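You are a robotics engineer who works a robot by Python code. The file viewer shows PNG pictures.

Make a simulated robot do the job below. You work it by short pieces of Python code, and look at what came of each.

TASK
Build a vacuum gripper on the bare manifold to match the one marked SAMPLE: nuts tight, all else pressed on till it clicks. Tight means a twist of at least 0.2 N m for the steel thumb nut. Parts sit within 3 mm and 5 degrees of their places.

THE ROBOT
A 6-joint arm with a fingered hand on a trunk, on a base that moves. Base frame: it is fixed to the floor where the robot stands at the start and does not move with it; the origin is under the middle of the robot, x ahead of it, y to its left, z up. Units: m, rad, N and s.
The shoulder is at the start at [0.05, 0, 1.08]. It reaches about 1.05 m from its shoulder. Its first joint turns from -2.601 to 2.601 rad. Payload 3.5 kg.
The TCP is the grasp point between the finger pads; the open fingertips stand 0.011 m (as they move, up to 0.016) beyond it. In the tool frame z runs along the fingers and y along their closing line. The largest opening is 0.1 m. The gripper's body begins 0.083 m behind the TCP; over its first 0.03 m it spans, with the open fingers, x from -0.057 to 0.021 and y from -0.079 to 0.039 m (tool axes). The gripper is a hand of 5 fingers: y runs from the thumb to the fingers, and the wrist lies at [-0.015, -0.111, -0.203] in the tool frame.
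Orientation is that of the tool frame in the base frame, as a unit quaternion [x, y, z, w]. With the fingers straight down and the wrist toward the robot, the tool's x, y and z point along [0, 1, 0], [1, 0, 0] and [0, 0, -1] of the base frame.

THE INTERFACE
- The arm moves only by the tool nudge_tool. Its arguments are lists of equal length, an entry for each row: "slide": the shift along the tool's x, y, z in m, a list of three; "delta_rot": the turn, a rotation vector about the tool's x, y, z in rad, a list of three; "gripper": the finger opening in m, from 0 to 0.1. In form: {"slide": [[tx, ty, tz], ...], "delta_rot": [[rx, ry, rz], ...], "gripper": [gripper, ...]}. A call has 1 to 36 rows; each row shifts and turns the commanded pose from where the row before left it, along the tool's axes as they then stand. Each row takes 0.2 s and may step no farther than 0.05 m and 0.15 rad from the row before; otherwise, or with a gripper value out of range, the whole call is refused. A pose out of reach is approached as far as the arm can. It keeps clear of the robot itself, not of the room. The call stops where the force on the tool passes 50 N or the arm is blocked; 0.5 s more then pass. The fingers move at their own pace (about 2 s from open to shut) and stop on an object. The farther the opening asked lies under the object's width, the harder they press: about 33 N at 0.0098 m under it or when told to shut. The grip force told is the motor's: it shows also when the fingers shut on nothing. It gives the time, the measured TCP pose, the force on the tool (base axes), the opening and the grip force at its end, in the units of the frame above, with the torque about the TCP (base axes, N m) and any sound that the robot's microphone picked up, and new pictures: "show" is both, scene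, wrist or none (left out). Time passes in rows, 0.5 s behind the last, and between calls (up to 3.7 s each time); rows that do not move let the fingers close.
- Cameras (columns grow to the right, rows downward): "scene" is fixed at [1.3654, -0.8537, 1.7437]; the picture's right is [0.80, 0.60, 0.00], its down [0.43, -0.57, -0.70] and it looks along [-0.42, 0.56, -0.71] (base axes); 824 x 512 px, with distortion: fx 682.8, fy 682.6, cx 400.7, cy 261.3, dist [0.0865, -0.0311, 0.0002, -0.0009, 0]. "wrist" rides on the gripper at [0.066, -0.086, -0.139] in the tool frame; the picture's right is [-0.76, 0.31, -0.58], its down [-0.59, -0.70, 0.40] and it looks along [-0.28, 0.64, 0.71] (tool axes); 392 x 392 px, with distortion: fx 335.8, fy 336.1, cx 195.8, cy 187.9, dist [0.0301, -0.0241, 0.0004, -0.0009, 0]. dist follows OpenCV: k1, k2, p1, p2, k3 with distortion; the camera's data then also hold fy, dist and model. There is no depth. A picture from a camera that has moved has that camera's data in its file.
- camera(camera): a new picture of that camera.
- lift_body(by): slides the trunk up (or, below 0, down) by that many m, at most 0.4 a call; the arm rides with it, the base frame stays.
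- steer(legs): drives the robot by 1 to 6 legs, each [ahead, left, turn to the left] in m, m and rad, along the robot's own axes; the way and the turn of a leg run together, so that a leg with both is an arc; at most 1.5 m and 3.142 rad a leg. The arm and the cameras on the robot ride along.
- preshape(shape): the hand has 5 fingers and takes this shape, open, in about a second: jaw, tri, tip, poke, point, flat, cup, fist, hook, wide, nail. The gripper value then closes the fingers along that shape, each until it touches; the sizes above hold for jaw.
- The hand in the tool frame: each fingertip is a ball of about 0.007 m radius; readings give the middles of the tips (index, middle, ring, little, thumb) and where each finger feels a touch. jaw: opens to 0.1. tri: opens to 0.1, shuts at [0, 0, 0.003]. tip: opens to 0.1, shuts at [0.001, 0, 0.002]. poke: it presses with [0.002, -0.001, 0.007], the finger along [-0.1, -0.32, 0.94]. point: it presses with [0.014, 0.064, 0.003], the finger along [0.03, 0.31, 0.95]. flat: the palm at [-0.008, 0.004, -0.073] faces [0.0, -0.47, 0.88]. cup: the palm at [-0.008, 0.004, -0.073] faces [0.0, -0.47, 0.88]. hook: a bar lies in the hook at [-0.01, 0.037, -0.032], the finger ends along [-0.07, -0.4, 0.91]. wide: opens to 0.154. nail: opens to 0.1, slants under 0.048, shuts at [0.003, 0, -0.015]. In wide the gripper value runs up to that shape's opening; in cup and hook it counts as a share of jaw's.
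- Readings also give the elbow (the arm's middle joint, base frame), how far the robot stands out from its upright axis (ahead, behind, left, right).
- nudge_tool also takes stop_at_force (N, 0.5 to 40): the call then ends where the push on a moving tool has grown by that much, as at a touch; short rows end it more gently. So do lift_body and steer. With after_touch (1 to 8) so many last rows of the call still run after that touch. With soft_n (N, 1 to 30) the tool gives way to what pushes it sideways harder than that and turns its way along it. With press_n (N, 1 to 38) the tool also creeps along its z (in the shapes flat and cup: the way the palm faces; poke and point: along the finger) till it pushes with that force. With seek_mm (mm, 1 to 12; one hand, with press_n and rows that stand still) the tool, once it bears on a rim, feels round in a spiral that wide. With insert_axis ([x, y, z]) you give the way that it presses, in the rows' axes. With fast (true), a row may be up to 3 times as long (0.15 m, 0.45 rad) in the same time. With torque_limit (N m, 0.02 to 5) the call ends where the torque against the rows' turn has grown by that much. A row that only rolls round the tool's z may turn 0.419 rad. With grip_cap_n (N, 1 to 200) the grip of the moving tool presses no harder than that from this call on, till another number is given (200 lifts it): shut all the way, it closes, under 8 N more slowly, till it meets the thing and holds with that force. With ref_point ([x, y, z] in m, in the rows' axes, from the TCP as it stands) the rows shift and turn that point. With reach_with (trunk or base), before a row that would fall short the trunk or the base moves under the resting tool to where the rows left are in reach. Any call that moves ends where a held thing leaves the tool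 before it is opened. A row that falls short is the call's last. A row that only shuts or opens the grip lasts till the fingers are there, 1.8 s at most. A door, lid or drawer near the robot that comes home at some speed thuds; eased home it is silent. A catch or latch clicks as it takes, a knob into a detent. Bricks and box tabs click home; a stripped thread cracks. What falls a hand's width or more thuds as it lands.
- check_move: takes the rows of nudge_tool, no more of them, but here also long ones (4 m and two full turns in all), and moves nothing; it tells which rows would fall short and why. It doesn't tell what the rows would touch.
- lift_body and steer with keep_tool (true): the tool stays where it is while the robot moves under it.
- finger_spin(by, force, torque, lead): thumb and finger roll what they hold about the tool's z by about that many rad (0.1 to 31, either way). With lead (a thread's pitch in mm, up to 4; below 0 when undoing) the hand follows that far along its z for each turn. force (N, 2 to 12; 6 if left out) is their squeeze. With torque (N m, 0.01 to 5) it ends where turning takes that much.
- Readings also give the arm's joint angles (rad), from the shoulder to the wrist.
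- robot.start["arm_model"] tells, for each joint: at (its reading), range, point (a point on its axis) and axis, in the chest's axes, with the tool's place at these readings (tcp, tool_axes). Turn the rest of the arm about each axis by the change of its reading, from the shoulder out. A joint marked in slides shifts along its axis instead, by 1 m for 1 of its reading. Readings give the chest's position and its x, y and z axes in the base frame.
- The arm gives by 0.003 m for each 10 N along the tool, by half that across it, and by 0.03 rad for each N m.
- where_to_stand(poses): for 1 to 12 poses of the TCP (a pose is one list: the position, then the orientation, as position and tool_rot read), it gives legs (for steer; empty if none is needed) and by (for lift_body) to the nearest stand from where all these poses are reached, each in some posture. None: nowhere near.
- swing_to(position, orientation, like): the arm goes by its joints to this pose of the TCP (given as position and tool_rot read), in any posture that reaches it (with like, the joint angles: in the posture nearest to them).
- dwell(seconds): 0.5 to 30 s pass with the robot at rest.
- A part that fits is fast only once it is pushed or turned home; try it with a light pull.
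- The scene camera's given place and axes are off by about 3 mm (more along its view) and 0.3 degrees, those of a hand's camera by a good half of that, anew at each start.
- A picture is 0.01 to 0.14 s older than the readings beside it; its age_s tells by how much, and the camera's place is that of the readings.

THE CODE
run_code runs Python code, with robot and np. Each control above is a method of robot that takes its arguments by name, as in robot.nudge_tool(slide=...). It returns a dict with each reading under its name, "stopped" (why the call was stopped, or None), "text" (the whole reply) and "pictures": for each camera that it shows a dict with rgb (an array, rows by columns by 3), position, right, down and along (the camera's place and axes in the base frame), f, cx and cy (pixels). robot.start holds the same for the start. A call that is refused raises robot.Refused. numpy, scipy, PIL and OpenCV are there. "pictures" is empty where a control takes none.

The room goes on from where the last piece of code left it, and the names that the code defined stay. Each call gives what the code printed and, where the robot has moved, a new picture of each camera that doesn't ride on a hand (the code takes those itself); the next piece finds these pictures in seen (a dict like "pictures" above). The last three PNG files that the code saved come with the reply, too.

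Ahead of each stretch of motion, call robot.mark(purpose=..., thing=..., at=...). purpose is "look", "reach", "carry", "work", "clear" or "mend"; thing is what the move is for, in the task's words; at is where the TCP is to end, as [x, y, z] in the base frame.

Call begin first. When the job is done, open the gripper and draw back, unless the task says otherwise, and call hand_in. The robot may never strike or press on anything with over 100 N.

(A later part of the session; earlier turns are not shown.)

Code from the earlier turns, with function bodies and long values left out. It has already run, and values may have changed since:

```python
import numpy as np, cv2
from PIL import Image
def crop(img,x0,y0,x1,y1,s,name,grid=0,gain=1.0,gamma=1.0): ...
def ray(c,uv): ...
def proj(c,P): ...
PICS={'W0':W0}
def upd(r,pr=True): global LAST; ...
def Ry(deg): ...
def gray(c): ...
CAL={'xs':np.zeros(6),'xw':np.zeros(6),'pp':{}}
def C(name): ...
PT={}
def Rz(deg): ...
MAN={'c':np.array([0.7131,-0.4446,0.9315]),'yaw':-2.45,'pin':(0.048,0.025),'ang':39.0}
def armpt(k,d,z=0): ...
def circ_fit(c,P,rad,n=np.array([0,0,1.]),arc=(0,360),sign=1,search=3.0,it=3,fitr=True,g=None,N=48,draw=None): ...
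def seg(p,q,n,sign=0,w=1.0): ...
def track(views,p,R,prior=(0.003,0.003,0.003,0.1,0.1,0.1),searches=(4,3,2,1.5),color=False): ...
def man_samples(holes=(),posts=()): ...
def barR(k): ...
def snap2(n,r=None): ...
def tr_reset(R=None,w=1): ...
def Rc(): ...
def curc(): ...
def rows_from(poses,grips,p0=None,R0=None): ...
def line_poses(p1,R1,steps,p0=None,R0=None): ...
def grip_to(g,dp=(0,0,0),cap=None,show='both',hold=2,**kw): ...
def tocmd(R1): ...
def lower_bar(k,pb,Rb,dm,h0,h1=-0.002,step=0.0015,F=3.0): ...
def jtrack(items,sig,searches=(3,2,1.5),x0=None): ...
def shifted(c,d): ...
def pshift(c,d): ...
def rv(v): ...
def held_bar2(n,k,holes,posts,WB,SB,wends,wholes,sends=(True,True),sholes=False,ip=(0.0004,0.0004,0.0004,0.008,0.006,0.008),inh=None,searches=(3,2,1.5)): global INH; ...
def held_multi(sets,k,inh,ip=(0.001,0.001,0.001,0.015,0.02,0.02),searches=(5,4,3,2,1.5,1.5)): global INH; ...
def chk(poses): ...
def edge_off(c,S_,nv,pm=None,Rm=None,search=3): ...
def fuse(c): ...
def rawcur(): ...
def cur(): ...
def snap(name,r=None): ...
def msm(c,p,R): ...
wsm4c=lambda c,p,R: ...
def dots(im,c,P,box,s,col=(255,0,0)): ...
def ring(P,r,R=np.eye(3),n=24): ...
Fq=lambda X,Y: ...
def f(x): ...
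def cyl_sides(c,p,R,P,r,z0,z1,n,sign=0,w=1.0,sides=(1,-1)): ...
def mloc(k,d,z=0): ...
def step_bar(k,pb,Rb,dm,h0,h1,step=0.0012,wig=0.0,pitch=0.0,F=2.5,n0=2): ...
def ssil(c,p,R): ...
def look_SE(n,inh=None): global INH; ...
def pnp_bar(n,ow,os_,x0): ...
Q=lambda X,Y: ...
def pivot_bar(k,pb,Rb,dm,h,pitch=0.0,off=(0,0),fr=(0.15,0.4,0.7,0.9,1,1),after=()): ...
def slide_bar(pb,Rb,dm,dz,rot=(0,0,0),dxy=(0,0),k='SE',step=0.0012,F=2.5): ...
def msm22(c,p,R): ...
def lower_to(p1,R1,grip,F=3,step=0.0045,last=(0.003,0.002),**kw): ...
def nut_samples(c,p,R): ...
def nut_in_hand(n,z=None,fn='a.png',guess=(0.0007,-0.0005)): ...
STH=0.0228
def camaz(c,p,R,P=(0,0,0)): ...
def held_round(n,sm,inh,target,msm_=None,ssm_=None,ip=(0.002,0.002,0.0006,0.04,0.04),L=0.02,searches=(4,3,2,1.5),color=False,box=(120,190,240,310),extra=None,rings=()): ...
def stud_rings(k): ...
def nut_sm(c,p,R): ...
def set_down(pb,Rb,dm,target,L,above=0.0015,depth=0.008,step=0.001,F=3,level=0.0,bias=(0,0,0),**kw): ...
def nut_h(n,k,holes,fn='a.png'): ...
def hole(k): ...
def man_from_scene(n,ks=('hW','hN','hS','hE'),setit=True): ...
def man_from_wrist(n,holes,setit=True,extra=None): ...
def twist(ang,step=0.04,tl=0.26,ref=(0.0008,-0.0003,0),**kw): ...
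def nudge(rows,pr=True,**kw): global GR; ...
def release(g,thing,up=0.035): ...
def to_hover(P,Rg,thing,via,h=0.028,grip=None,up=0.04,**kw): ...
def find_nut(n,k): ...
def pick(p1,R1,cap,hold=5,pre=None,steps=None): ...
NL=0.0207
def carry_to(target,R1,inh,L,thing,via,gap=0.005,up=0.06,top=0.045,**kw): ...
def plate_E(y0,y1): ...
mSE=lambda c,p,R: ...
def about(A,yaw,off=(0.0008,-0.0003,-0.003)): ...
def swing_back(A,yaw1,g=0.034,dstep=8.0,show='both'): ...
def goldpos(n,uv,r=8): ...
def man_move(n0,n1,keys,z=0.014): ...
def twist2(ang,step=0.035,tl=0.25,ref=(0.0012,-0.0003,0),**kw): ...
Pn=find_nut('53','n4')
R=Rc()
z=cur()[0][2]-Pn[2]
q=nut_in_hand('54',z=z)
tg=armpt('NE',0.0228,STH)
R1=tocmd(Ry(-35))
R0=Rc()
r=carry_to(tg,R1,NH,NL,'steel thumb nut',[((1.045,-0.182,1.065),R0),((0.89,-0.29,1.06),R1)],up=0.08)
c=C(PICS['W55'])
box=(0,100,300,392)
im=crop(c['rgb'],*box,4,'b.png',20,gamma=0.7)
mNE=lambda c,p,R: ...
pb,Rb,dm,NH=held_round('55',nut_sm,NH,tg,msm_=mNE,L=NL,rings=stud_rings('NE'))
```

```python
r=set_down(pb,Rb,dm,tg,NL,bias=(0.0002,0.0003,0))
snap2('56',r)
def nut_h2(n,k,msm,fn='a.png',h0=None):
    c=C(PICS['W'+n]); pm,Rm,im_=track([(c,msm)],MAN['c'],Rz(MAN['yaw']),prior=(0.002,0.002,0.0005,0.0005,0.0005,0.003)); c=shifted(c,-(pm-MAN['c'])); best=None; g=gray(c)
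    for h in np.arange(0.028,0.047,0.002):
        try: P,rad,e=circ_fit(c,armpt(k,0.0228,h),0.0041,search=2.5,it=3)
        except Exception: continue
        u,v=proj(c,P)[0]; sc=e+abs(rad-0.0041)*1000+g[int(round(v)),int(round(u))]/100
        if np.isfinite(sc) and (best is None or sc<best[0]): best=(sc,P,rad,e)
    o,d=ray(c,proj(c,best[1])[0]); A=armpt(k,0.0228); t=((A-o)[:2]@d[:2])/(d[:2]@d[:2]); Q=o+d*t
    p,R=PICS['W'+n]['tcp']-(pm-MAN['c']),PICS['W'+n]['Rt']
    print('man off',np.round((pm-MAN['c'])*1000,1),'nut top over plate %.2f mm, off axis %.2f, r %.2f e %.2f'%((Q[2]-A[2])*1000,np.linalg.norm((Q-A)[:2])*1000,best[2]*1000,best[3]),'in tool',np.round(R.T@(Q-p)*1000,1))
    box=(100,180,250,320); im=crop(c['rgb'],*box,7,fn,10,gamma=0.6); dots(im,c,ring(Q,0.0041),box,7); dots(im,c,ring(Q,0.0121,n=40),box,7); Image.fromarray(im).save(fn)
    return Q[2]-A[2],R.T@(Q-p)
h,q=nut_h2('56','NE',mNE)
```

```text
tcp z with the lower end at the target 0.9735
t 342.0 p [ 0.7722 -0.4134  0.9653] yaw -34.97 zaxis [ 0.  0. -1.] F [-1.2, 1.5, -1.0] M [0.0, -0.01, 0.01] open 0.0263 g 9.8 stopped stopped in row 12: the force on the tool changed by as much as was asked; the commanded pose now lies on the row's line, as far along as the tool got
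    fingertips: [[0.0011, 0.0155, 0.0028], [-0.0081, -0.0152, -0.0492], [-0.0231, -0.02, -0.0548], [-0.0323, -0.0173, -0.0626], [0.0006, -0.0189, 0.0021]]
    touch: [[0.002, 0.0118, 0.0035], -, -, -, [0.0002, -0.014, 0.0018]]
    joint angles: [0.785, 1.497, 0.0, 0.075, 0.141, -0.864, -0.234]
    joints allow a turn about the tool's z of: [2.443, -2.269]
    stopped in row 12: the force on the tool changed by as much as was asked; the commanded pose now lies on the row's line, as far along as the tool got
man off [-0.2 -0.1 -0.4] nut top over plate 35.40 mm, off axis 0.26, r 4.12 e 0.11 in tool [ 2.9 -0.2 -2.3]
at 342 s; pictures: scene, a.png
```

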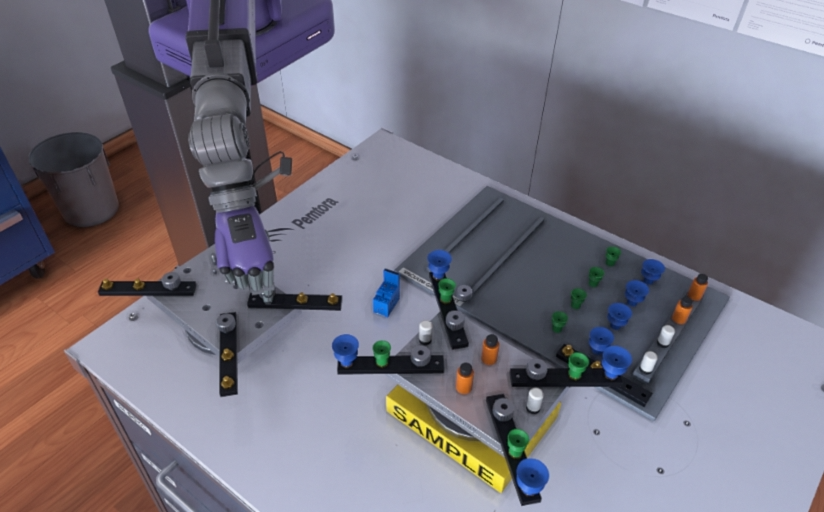

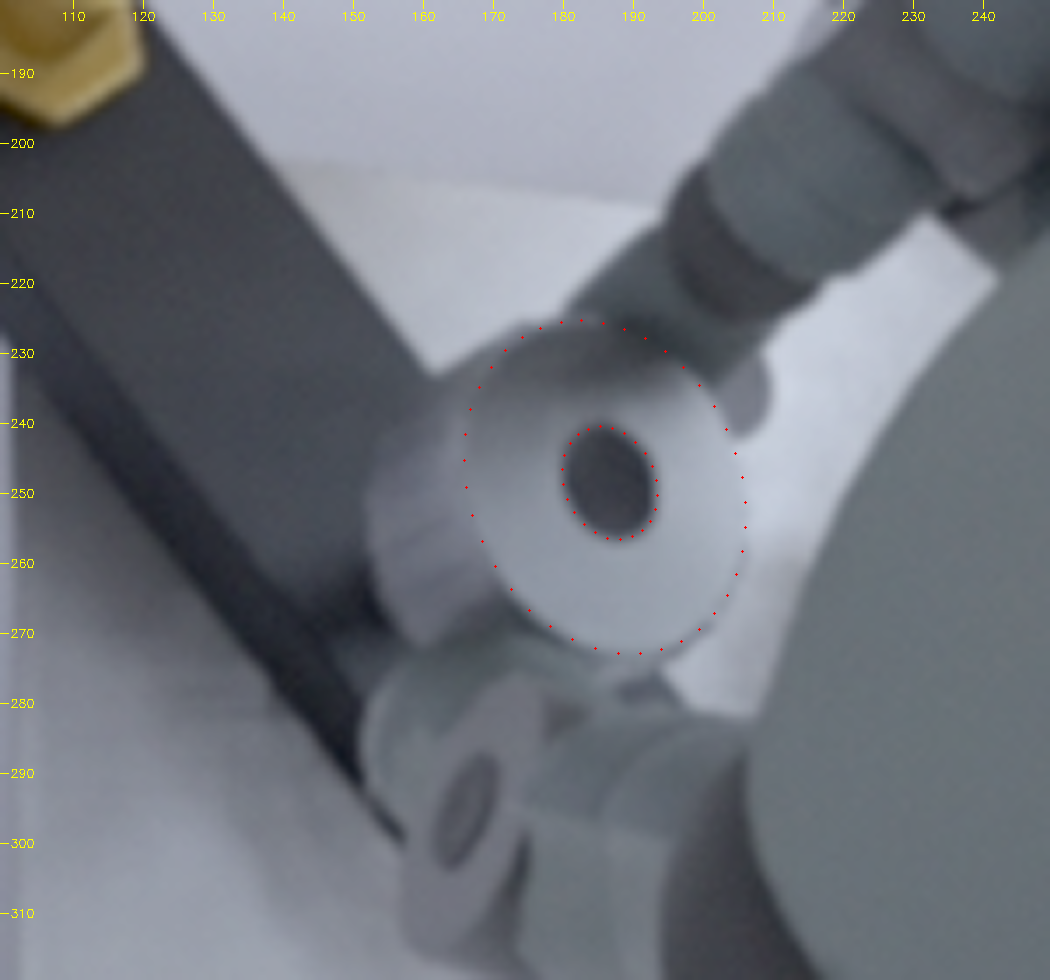

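```python
robot.mark(purpose='work',thing='steel thumb nut',at=[float(v) for v in armpt('NE',0.0228,0.0277)])
d=q-np.array([0.0009,-0.0003,-0.003]); p0,R0=curc()
r=nudge(rows_from([(p0,R0),(p0+R0@d,R0)],[0.031,0.031]),show='wrist')
snap2('57',r); h,q=nut_h2('57','NE',mNE,fn='b.png')
if np.linalg.norm(q[:2]-[0.0009,-0.0003])<0.0013:
    r=robot.finger_spin(by=20.3,force=6,lead=1.5); upd(r); tr_reset(); GR=float(r['opening'])
    snap2('58'); crop(PICS['W58']['rgb'],0,0,392,392,2,'a.png',20,gamma=0.7)
```

```text
t 347.8 p [ 0.7728 -0.413   0.9644] yaw -34.97 zaxis [ 0.  0. -1.] F [-0.1, 0.0, 0.7] M [-0.04, 0.01, -0.02] open 0.0268 g 0.0 stopped None
    fingertips: [[0.0014, 0.0176, 0.0038], [-0.0081, -0.0152, -0.0492], [-0.0237, -0.0195, -0.0536], [-0.0323, -0.0173, -0.0626], [0.0012, -0.0214, 0.0021]]
    touch: [[0.0016, 0.0121, 0.0038], -, -, -, -]
    joint angles: [0.782, 1.497, 0.0, 0.075, 0.14, -0.862, -0.229]
    joints allow a turn about the tool's z of: [2.443, -2.269]
man off [-0.2 -0.4 -0.4] nut top over plate 35.54 mm, off axis 0.23, r 4.08 e 0.08 in tool [ 0.8 -0.9 -2.9]
t 423.4 p [ 0.7696 -0.4122  0.959 ] yaw -107.25 zaxis [ 0.002  -0.0003 -1.    ] F [-0.4, 0.1, 0.1] M [-0.03, -0.02, 0.0] open 0.0378 g 0.1 stopped None
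    mean force: [-0.38, 0.33, 0.04]
    fingertips: [[0.0014, 0.0233, 0.0042], [-0.0085, -0.0108, -0.0328], [-0.0234, -0.0174, -0.0412], [-0.0331, -0.0158, -0.0494], [0.0004, -0.0251, 0.0033]]
    joint angles: [0.578, 1.494, 0.0, 0.127, -0.637, -1.342, 1.395]
    fingers rolled: 20.298
    strokes: 30
at 423 s; pictures: scene, b.png, a.png
```

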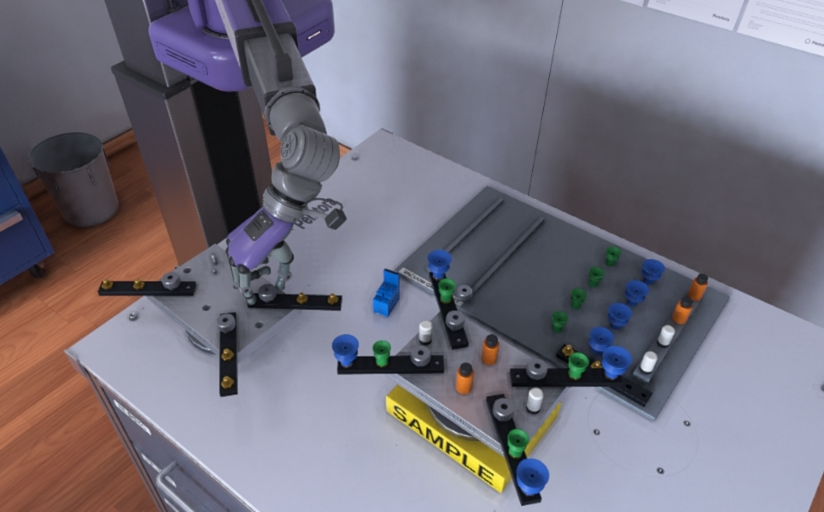

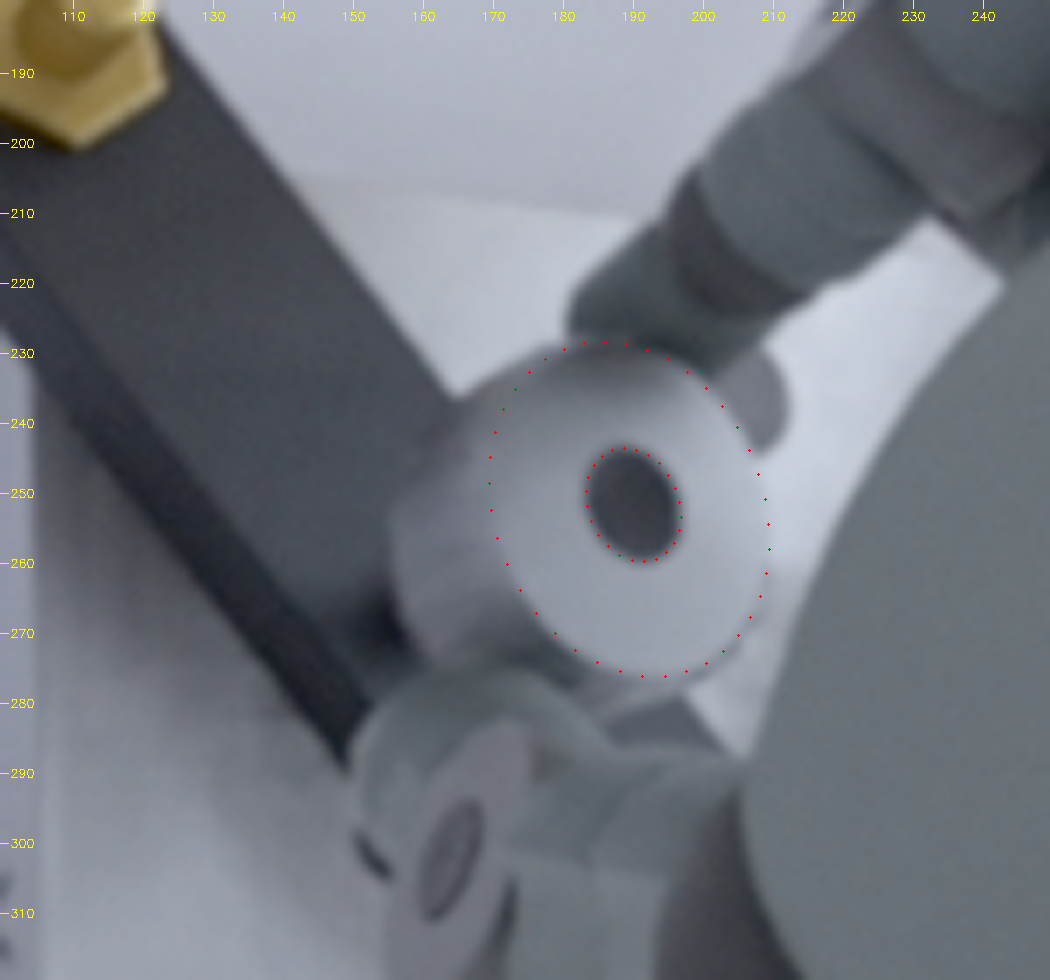

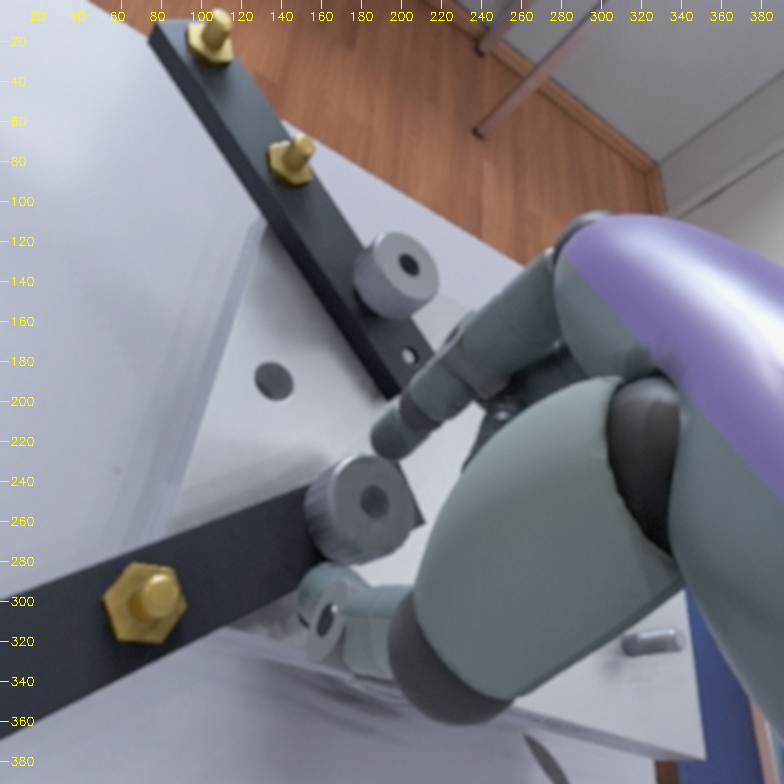

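```python
mE=lambda c,p,R:man_samples(['hE'])(c,p,R)+seg((0.105,-0.04,0),(0.105,0.035,0),14,w=0.7)
h2,q2=nut_h2('58','SE',mE,fn='b.png'); h,q=nut_h2('58','NE',mE)
n='58'; p,R=PICS['W'+n]['tcp'],PICS['W'+n]['Rt']; A=p+R@q; print(A,armpt('NE',0.0228,0.031))
for y in (-150,-170,-180): print(y,chk([about(A,y)]))
```

```text
man off [-0.9 -1.2 -2.7] nut top over plate 32.09 mm, off axis 0.43, r 4.03 e 0.12 in tool [21.6 76.9 -3.1]
man off [-0.9 -1.2 -2.7] nut top over plate 31.47 mm, off axis 1.26, r 4.17 e 0.18 in tool [ 2.4 -1.3 -2.5]
[ 0.7713 -0.4112  0.9609] [ 0.7729 -0.411   0.9631]
-150 (True, 'every row is in reach')
-170 (True, 'every row is in reach')
-180 (True, 'every row is in reach')
at 423 s; pictures: scene, b.png, a.png
```

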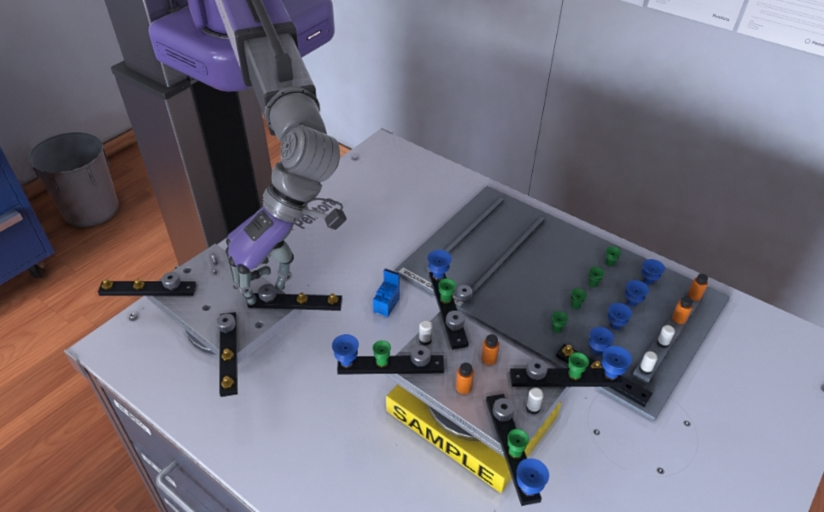

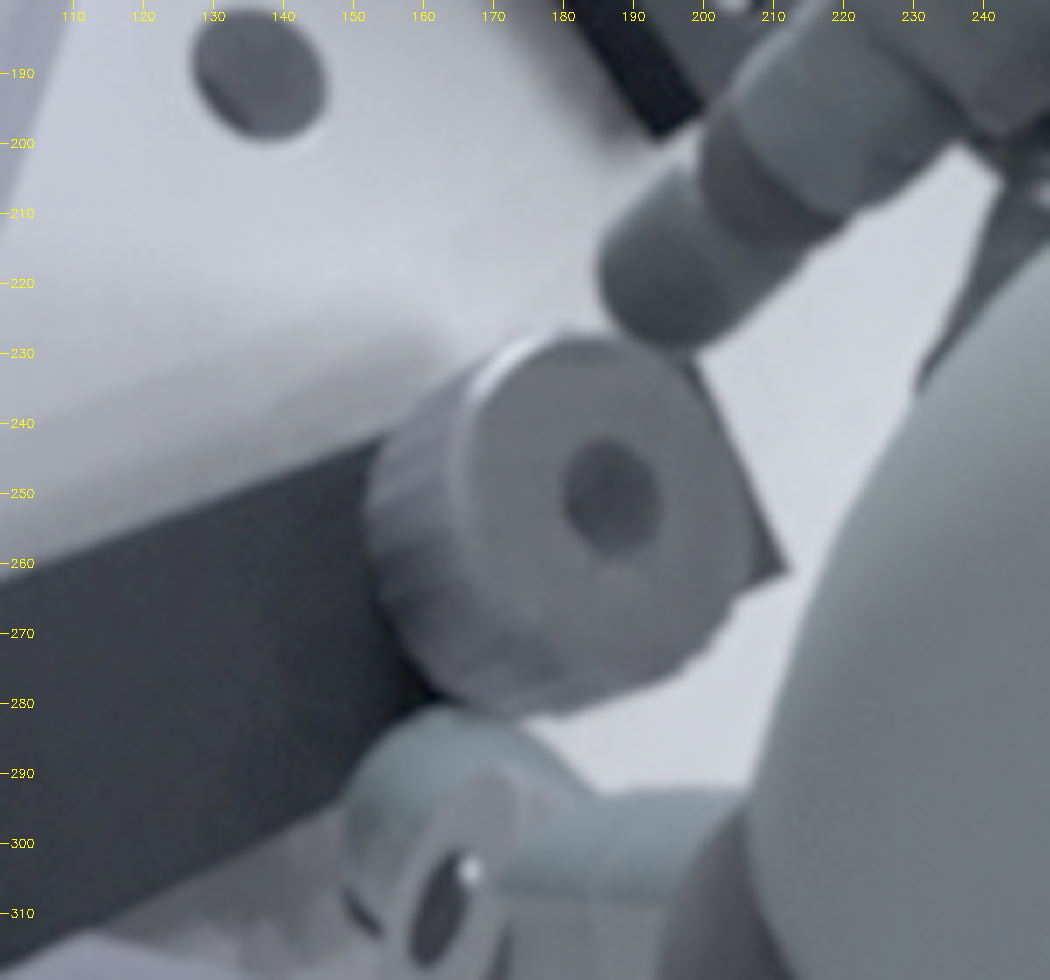

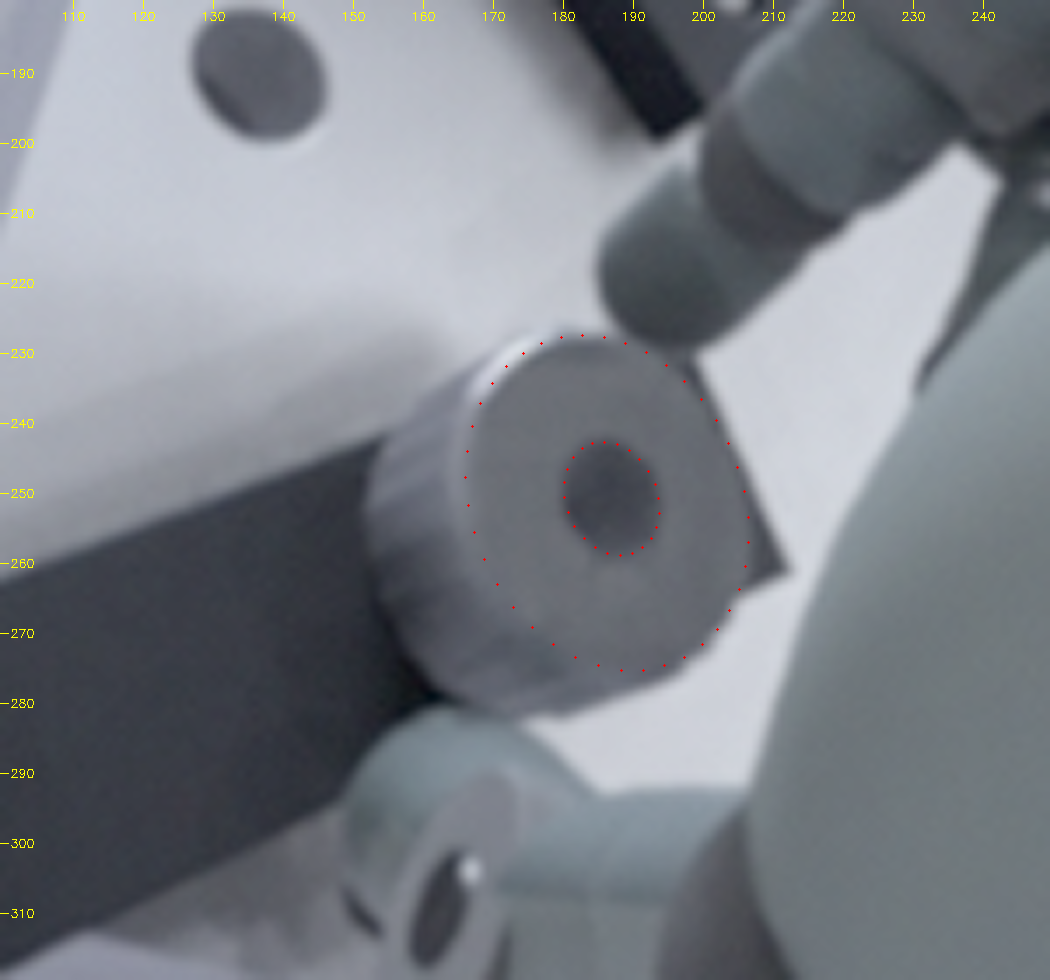

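```python
man_move('53','58',[('NE',0.075),('NE',0.123),('SE',0.075),('SE',0.123)])
def nut_tool(n,z=-0.003,guess=(0.001,-0.0005)):
    c=C(PICS['W'+n]); p,R=PICS['W'+n]['tcp'],PICS['W'+n]['Rt']
    P,rad,e=circ_fit(c,p+R@[guess[0],guess[1],z],0.00412,n=-R[:,2],search=5,it=4); q=R.T@(P-p); print('nut in tool',np.round(q*1000,2),'r %.2f e %.2f'%(rad*1000,e)); return q
zt=cur()[0][2]-(MAN['c'][2]+0.031); print(zt)
q=nut_tool('58',z=-0.0035,guess=(0.002,-0.001))
p0,R0=curc(); R=cur()[1]
dp=R@(q-np.array([0.0012,-0.0003,-0.0035])); print(dp)
poses=line_poses(p0+dp,Rz(-2)@R0,[1]); poses+=[poses[-1]]
r=nudge(rows_from(poses,[0.031]*2),show='wrist')
snap2('59',r); q=nut_tool('59',z=-0.0035)
```

```text
moved [ 0.02 -0.07] -0.0 res [-0.2  0.4  0.2 -0.2  0.1 -0.1 -0.  -0.1]
-0.004730284925476447
nut in tool [ 2.84 -1.87 -3.5 ] r 4.21 e 0.19
[0.002 0.001 0.   ]
t 424.3 p [ 0.7717 -0.4106  0.9605] yaw -109.23 zaxis [-0.002   0.0003 -1.    ] F [0.9, 1.8, 0.2] M [-0.04, -0.01, -0.03] open 0.0319 g 0.1 stopped None
    fingertips: [[0.0008, 0.0167, 0.0033], [-0.0077, -0.0131, -0.0355], [-0.023, -0.0167, -0.0433], [-0.0329, -0.0159, -0.0507], [0.0008, -0.019, 0.0027]]
    touch: [[0.001, 0.0135, 0.0037], -, -, -, [0.0001, -0.0134, 0.0021]]
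    joint angles: [0.571, 1.496, 0.0, 0.133, -0.641, -1.368, 1.428]
    joints allow a turn about the tool's z of: [1.047, -3.491]
nut in tool [ 1.82 -0.28 -3.5 ] r 4.19 e 0.22
at 424 s; pictures: scene
```

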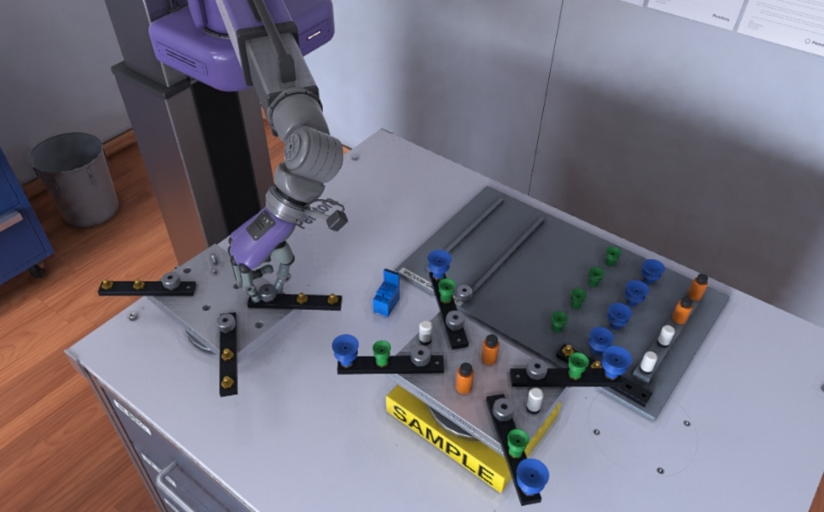

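```python
r=grip_to(0.0,cap=29,hold=5,show='none')
r=twist2(1.12,tl=0.25,ref=(0.0012,-0.0003,0)); RT=r
if r['stopped'] and (r['moment'][2]>0.23 or np.linalg.norm(r['ft_force'])>7):
    r=release(0.037,'steel thumb nut')
snap2('60'); q=nut_tool('60',z=-0.0035)
```

```text
t 425.9 p [ 0.7715 -0.4107  0.9606] yaw -109.23 zaxis [-0.002   0.0003 -1.    ] F [1.0, 1.6, -0.3] M [0.03, 0.03, -0.06] open 0.0234 g 29.3 stopped None
    mean force: [0.33, 1.61, -0.18]
    fingertips: [[0.0006, 0.0159, 0.0031], [-0.0081, -0.0162, -0.0483], [-0.0229, -0.0193, -0.0541], [-0.0327, -0.0167, -0.0622], [0.0015, -0.0186, 0.0021]]
    touch: [[0.0016, 0.0123, 0.0033], -, -, -, [0.0, -0.0131, 0.0023]]
    joint angles: [0.571, 1.496, 0.0, 0.133, -0.641, -1.37, 1.428]
    joints allow a turn about the tool's z of: [1.047, -3.491]
t 430.6 p [ 0.7717 -0.4101  0.9606] yaw -135.03 zaxis [-0.0041 -0.0048 -1.    ] F [-0.6, 4.1, 0.3] M [0.0, -0.02, 0.29] open 0.0229 g 29.1 stopped stopped in row 14: the torque grew by the amount asked; the commanded pose is now the measured one
    fingertips: [[0.0019, 0.0163, 0.0024], [-0.0085, -0.0162, -0.0481], [-0.0228, -0.0187, -0.0546], [-0.0316, -0.0172, -0.0624], [-0.0002, -0.0179, 0.0024]]
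    touch: [[0.0014, 0.0117, 0.0035], -, -, -, [-0.0002, -0.0129, 0.0014]]
    joint angles: [0.559, 1.501, 0.0, 0.182, -0.634, -1.651, 1.794]
    joints allow a turn about the tool's z of: [0.698, -4.014]
    stopped in row 14: the torque grew by the amount asked; the commanded pose is now the measured one
t 432.1 p [ 0.7711 -0.4115  0.9595] yaw -135.39 zaxis [-0.0034 -0.0029 -1.    ] F [-0.5, -0.5, 1.0] M [-0.04, 0.02, 0.01] open 0.0345 g 0.1 stopped None
    mean force: [0.22, 0.86, -0.02]
    fingertips: [[0.0001, 0.0269, 0.0038], [-0.0086, -0.0133, -0.0334], [-0.0232, -0.0168, -0.0427], [-0.0326, -0.0166, -0.0528], [-0.0001, -0.0264, 0.0027]]
    joint angles: [0.56, 1.501, 0.0, 0.183, -0.634, -1.655, 1.799]
    joints allow a turn about the tool's z of: [0.698, -4.014]
nut in tool [ 0.96 -1.16 -3.5 ] r 4.18 e 0.25
at 432 s; pictures: scene
```

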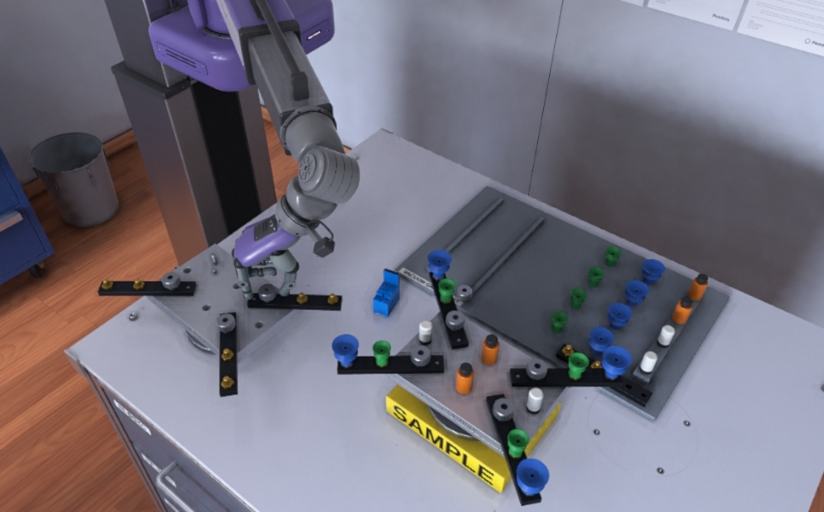

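```python
c=C('S53'); box=(80,220,360,420); im=crop(c['rgb'],*box,4,'a.png',20,gamma=0.8)
P0=np.array([*MAN['c'][:2],0.869])
for rr,col in ((0.05,(255,0,0)),(0.06,(0,255,0)),(0.07,(0,0,255))): dots(im,c,ring(P0,rr,n=60),box,4,col)
Image.fromarray(im).save('a.png')
crop(PICS['W53']['rgb'],10,0,140,170,7,'b.png',10,gamma=0.7)
crop(PICS['S53']['rgb'],320,230,680,512,3,'c.png',20,gamma=0.8);
print(sorted(PICS.keys()))
```

```text
['S0', 'S10', 'S11', 'S12', 'S13', 'S14', 'S15', 'S16', 'S17', 'S18', 'S19', 'S20', 'S21', 'S22', 'S23', 'S24', 'S25', 'S26', 'S27', 'S28', 'S29', 'S30', 'S31', 'S32', 'S33', 'S34', 'S35', 'S36', 'S37', 'S38', 'S39', 'S40', 'S41', 'S42', 'S43', 'S44', 'S45', 'S46', 'S47', 'S48', 'S49', 'S50', 'S51', 'S52', 'S53', 'S54', 'S55', 'S56', 'S57', 'S58', 'S59', 'S6', 'S60', 'S7', 'S8', 'S9', 'W0', 'W1', 'W10', 'W11', 'W12', 'W13', 'W14', 'W15', 'W16', 'W17', 'W18', 'W19', 'W2', 'W20', 'W21', 'W22', 'W23', 'W24', 'W25', 'W26', 'W27', 'W28', 'W29', 'W3', 'W30', 'W31', 'W32', 'W33', 'W34', 'W35', 'W36', 'W37', 'W38', 'W39', 'W4', 'W40', 'W41', 'W42', 'W43', 'W44', 'W45', 'W46', 'W47', 'W48', 'W49', 'W5', 'W50', 'W51', 'W52', 'W53', 'W54', 'W55', 'W56', 'W57', 'W58', 'W59', 'W5b', 'W6', 'W60', 'W6b', 'W7', 'W8', 'W9']
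at 432 s; pictures: a.png, b.png, c.png
```

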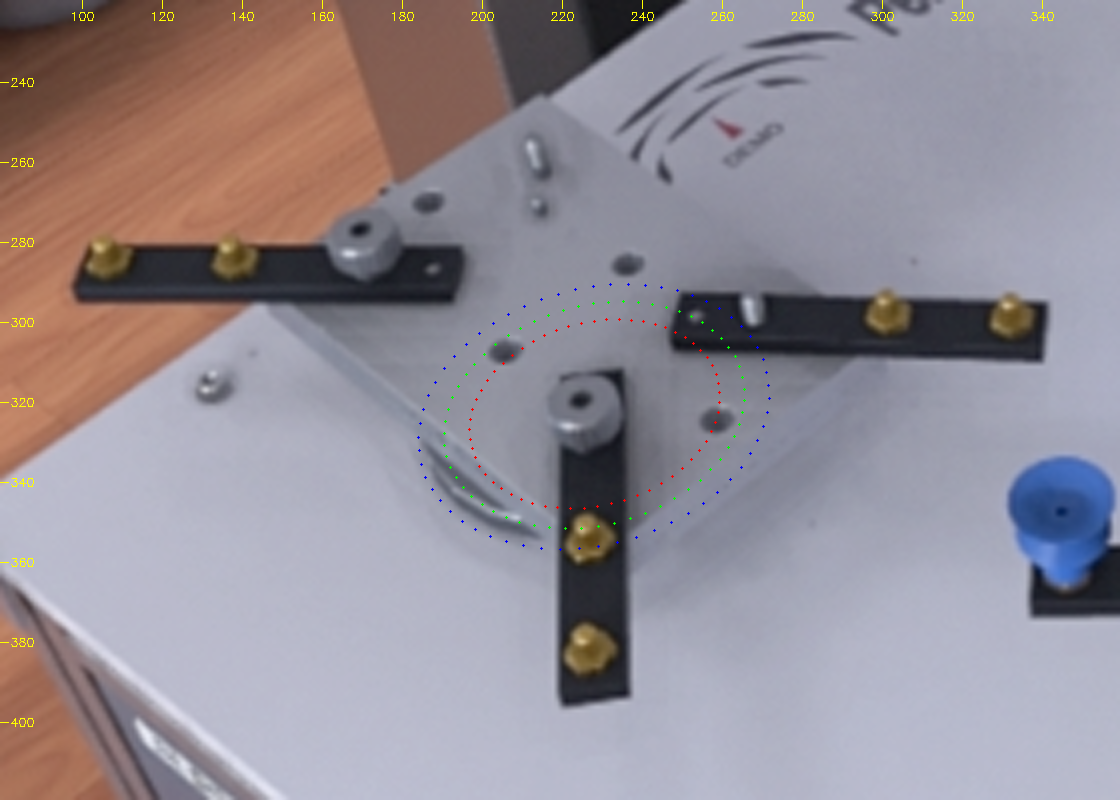

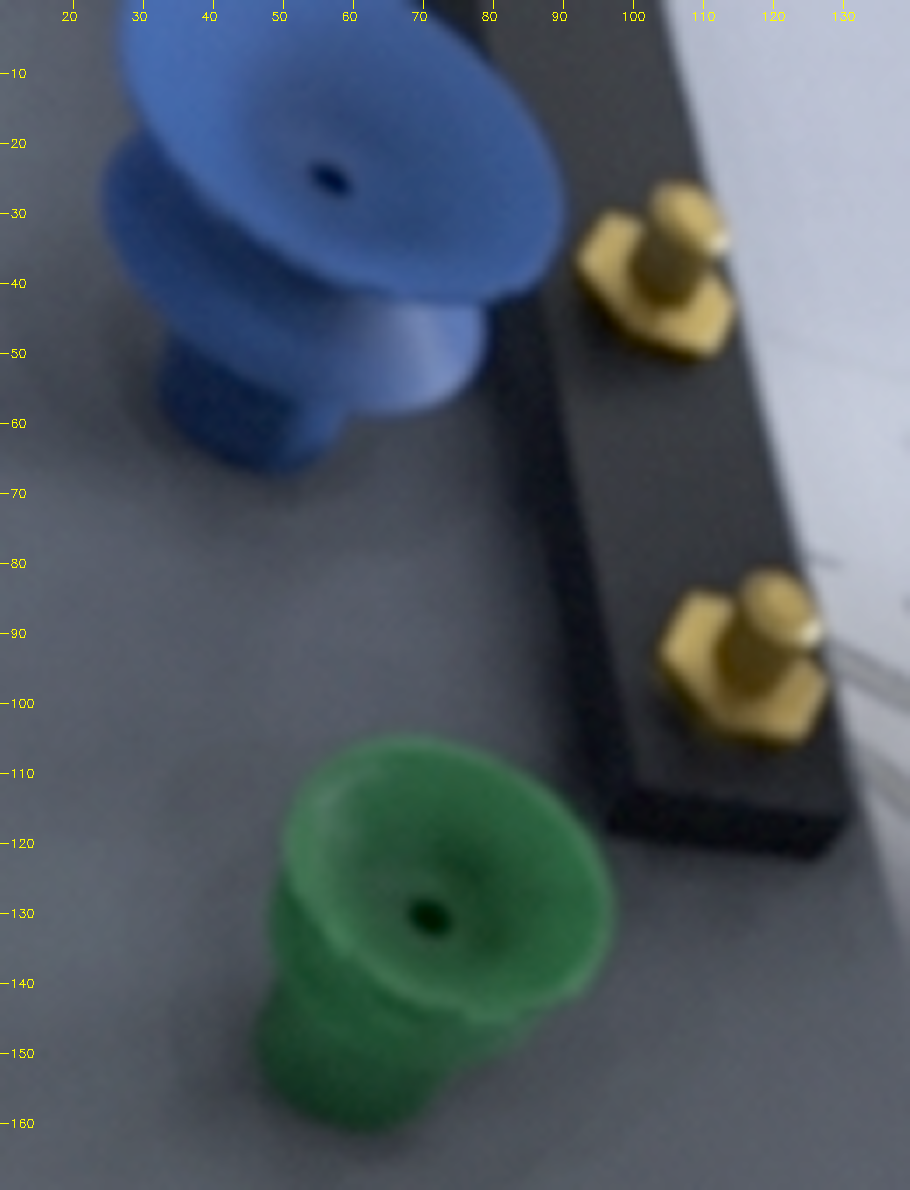

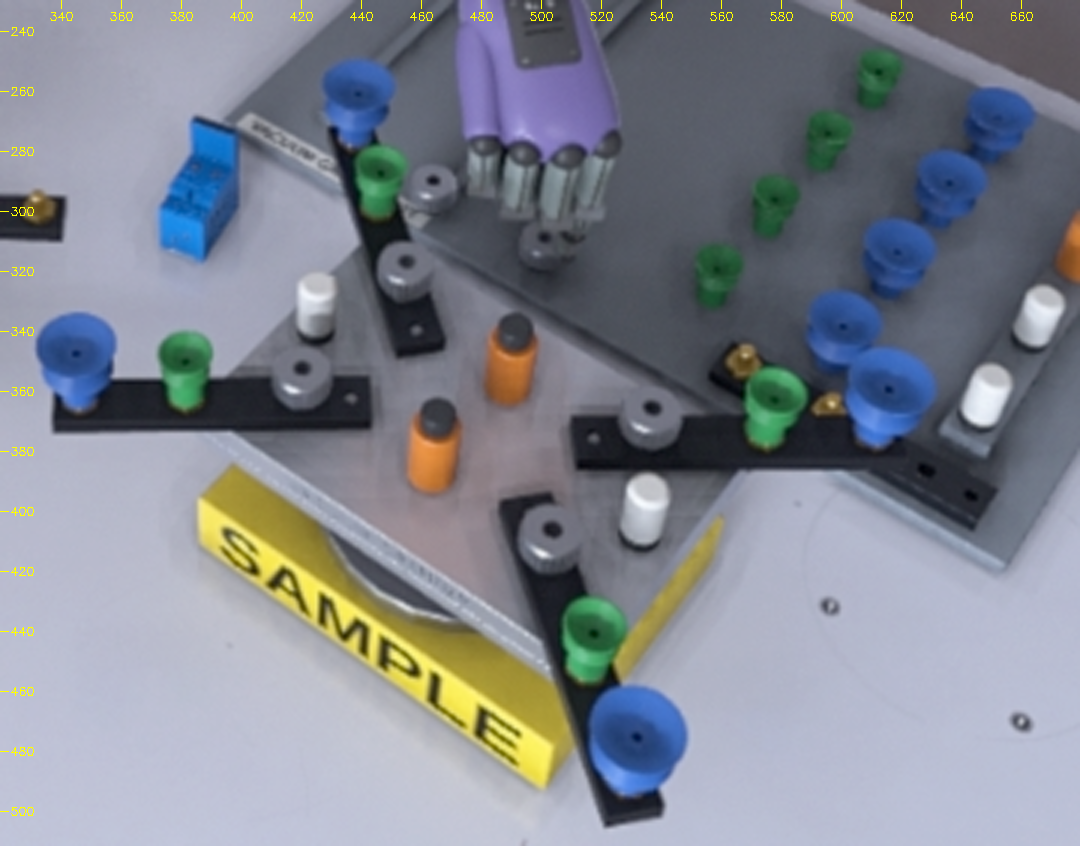

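```python
def views_of(P,minpx=10):
    out=[]
    for k in PICS:
        if k[0]!='W': continue
        try: c=C(k) if k in CAL['pp'] else C(PICS[k])
        except Exception as e: continue
        v=P-c['position']; d=v@c['along']
        if d<0.03: continue
        u=proj(c,P)[0]
        if minpx<u[0]<392-minpx and minpx<u[1]<392-minpx and np.degrees(np.arccos(d/np.linalg.norm(v)))<40:
            out.append((k,round(np.linalg.norm(v),3),np.round(u).astype(int).tolist(),round(np.degrees(np.arcsin(-v[2]/np.linalg.norm(v))))))
    return out
for k in ('g1','g2','g3','g4','u1'): print(k,PT.get(k),views_of(PT[k]))
print({k:np.round(v,4) for k,v in PT.items()})
```

```text
g1 [1.1467 0.0481 0.9004] [('W11', np.float64(0.239), [187, 155], 43), ('W12', np.float64(0.213), [212, 126], 37), ('W13', np.float64(0.213), [213, 127], 37), ('W14', np.float64(0.236), [184, 154], 44)]
g2 [ 1.1453 -0.0147  0.9009] [('W2', np.float64(0.46), [152, 41], 34), ('W11', np.float64(0.251), [246, 216], 41), ('W12', np.float64(0.225), [278, 197], 35), ('W13', np.float64(0.226), [279, 198], 35), ('W14', np.float64(0.248), [244, 216], 41), ('W17', np.float64(0.392), [231, 21], 24)]
g3 [ 1.1445 -0.0783  0.9012] [('W2', np.float64(0.46), [191, 77], 34), ('W3', np.float64(0.19), [16, 167], 62), ('W4', np.float64(0.15), [41, 122], 54), ('W5', np.float64(0.152), [37, 130], 56), ('W5b', np.float64(0.152), [38, 130], 56), ('W11', np.float64(0.278), [303, 273], 36), ('W12', np.float64(0.254), [341, 262], 30), ('W13', np.float64(0.255), [341, 263], 30), ('W14', np.float64(0.275), [301, 274], 36), ('W17', np.float64(0.401), [274, 64], 23), ('W18', np.float64(0.391), [295, 44], 19), ('W19', np.float64(0.392), [297, 46], 19)]
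g4 [ 1.1433 -0.1412  0.9008] [('W2', np.float64(0.468), [226, 109], 33), ('W3', np.float64(0.226), [84, 101], 48), ('W4', np.float64(0.193), [115, 54], 39), ('W5', np.float64(0.195), [111, 61], 40), ('W5b', np.float64(0.195), [111, 61], 40), ('W11', np.float64(0.315), [353, 327], 31), ('W14', np.float64(0.312), [353, 328], 32), ('W17', np.float64(0.42), [311, 102], 22), ('W18', np.float64(0.41), [334, 86], 18), ('W19', np.float64(0.411), [335, 87], 18), ('W20', np.float64(0.63), [275, 23], 20), ('W21', np.float64(0.623), [285, 10], 17), ('W22', np.float64(0.635), [203, 20], 13), ('W23', np.float64(0.635), [205, 19], 13), ('W24', np.float64(0.631), [197, 12], 12), ('W53', np.float64(0.206), [71, 129], 52), ('W54', np.float64(0.185), [93, 94], 46)]
u1 [1.2169 0.0468 0.9072] [('W11', np.float64(0.29), [230, 107], 33), ('W12', np.float64(0.269), [256, 78], 27), ('W13', np.float64(0.269), [257, 78], 27), ('W14', np.float64(0.287), [228, 106], 33)]
{'hW': array([ 0.6259, -0.441 ,  0.9321]), 'hN': array([ 0.7151, -0.415 ,  0.9321]), 'hS': array([ 0.7125, -0.4749,  0.9321]), 'hE': array([ 0.8016, -0.4488,  0.9321]), 'cSE': array([ 0.8148, -0.5183,  0.9333]), 'cNE': array([ 0.8214, -0.3794,  0.9319]), 'cSW': array([ 0.6063, -0.5098,  0.9311]), 'b2p': array([ 1.1044, -0.0781,  0.889 ]), 'b2s': array([ 1.0815, -0.0779,  0.8906]), 'b3p': array([ 1.0824, -0.0445,  0.8884]), 'b3s': array([ 1.0787, -0.0217,  0.8884]), 'n1': array([ 0.9241, -0.032 ,  0.8991]), 'n2': array([ 0.9833, -0.0016,  0.8994]), 'b1g': array([ 0.8759, -0.0543,  0.9004]), 'b1b': array([ 0.8756, -0.1024,  0.9002]), 'b2b': array([ 0.9818, -0.077 ,  0.9103]), 'b2g': array([ 1.0305, -0.0776,  0.907 ]), 'b3g': array([1.07  , 0.0299, 0.9002]), 'b3b': array([1.0628, 0.0775, 0.8992]), 'b4p': array([ 1.304 , -0.1845,  0.8884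]), 'b4s': array([ 1.281 , -0.184 ,  0.8886]), 'sSWb': array([ 0.9705, -0.4527,  1.0161]), 'yel': array([ 1.0143, -0.4246,  0.8743]), 'n4': array([ 1.0584, -0.176 ,  0.899 ]), 'g4': array([ 1.1433, -0.1412,  0.9008]), 'g3': array([ 1.1445, -0.0783,  0.9012]), 'b4b': array([ 1.1808, -0.1806,  0.9019]), 'bolt': array([ 0.5742, -0.5322,  0.8768]), 'g2': array([ 1.1453, -0.0147,  0.9009]), 'g1': array([1.1467, 0.0481, 0.9004]), 'u1': array([1.2169, 0.0468, 0.9072]), 'b1p': array([0.8769, 0.021 , 0.8877]), 'b1s': array([ 0.8765, -0.0021,  0.8877]), 'n3': array([ 0.9875, -0.1772,  0.8991])}
at 432 s; pictures: none, as the robot has not moved
```

```python
def CC(k): return C(k) if (k[0]=='S' or k in CAL['pp']) else C(PICS[k])
def sideview(k,P,w=0.03,z0=-0.005,z1=0.045,res=0.0001,gamma=0.7):
    """resample the picture on the vertical plane through P that faces the camera"""
    c=CC(k); v=P-c['position']; h=np.array([v[0],v[1],0]); h/=np.linalg.norm(h); e=np.cross(h,[0,0,1.])
    xs=np.arange(-w,w,res); zs=np.arange(z1,z0,-res); X,Z=np.meshgrid(xs,zs)
    Q=P+X.ravel()[:,None]*e+Z.ravel()[:,None]*np.array([0,0,1.]); uv=proj(c,Q).reshape(X.shape+(2,)).astype(np.float32)
    im=cv2.remap(c['rgb'],uv[...,0],uv[...,1],cv2.INTER_CUBIC); im=((im/255)**gamma*255).astype(np.uint8).copy()
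    for z in np.arange(0,z1,0.005):
        j=int((z1-z)/res); cv2.line(im,(0,j),(14,j),(255,255,0),1); cv2.putText(im,'%d'%round(z*1000),(16,j+4),0,0.4,(255,255,0),1)
    for x in np.arange(-0.02,0.021,0.005):
        i=int((x+w)/res); cv2.line(im,(i,0),(i,10),(255,255,0),1); cv2.putText(im,'%d'%round(x*1000),(i-8,22),0,0.4,(255,255,0),1)
    cv2.putText(im,'%s el %d'%(k,np.degrees(np.arcsin(-v[2]/np.linalg.norm(v)))),(40,im.shape[0]-8),0,0.5,(255,255,255),1)
    return im
ZT=0.8785
B=lambda k:np.array([*PT[k][:2],ZT])
a=np.hstack([sideview('W12',B('g1'),z0=-0.012,z1=0.052),sideview('W12',B('u1'),z0=-0.012,z1=0.052)])
b=np.hstack([sideview('W18',B('g3'),z0=-0.012,z1=0.052),sideview('W12',B('g2'),z0=-0.012,z1=0.052)])
Image.fromarray(np.vstack([a,b])).save('a.png')
crop(PICS['W12']['rgb'],170,20,392,300,4,'b.png',20,gamma=0.7);
```

```text
at 432 s; pictures: a.png, b.png
```

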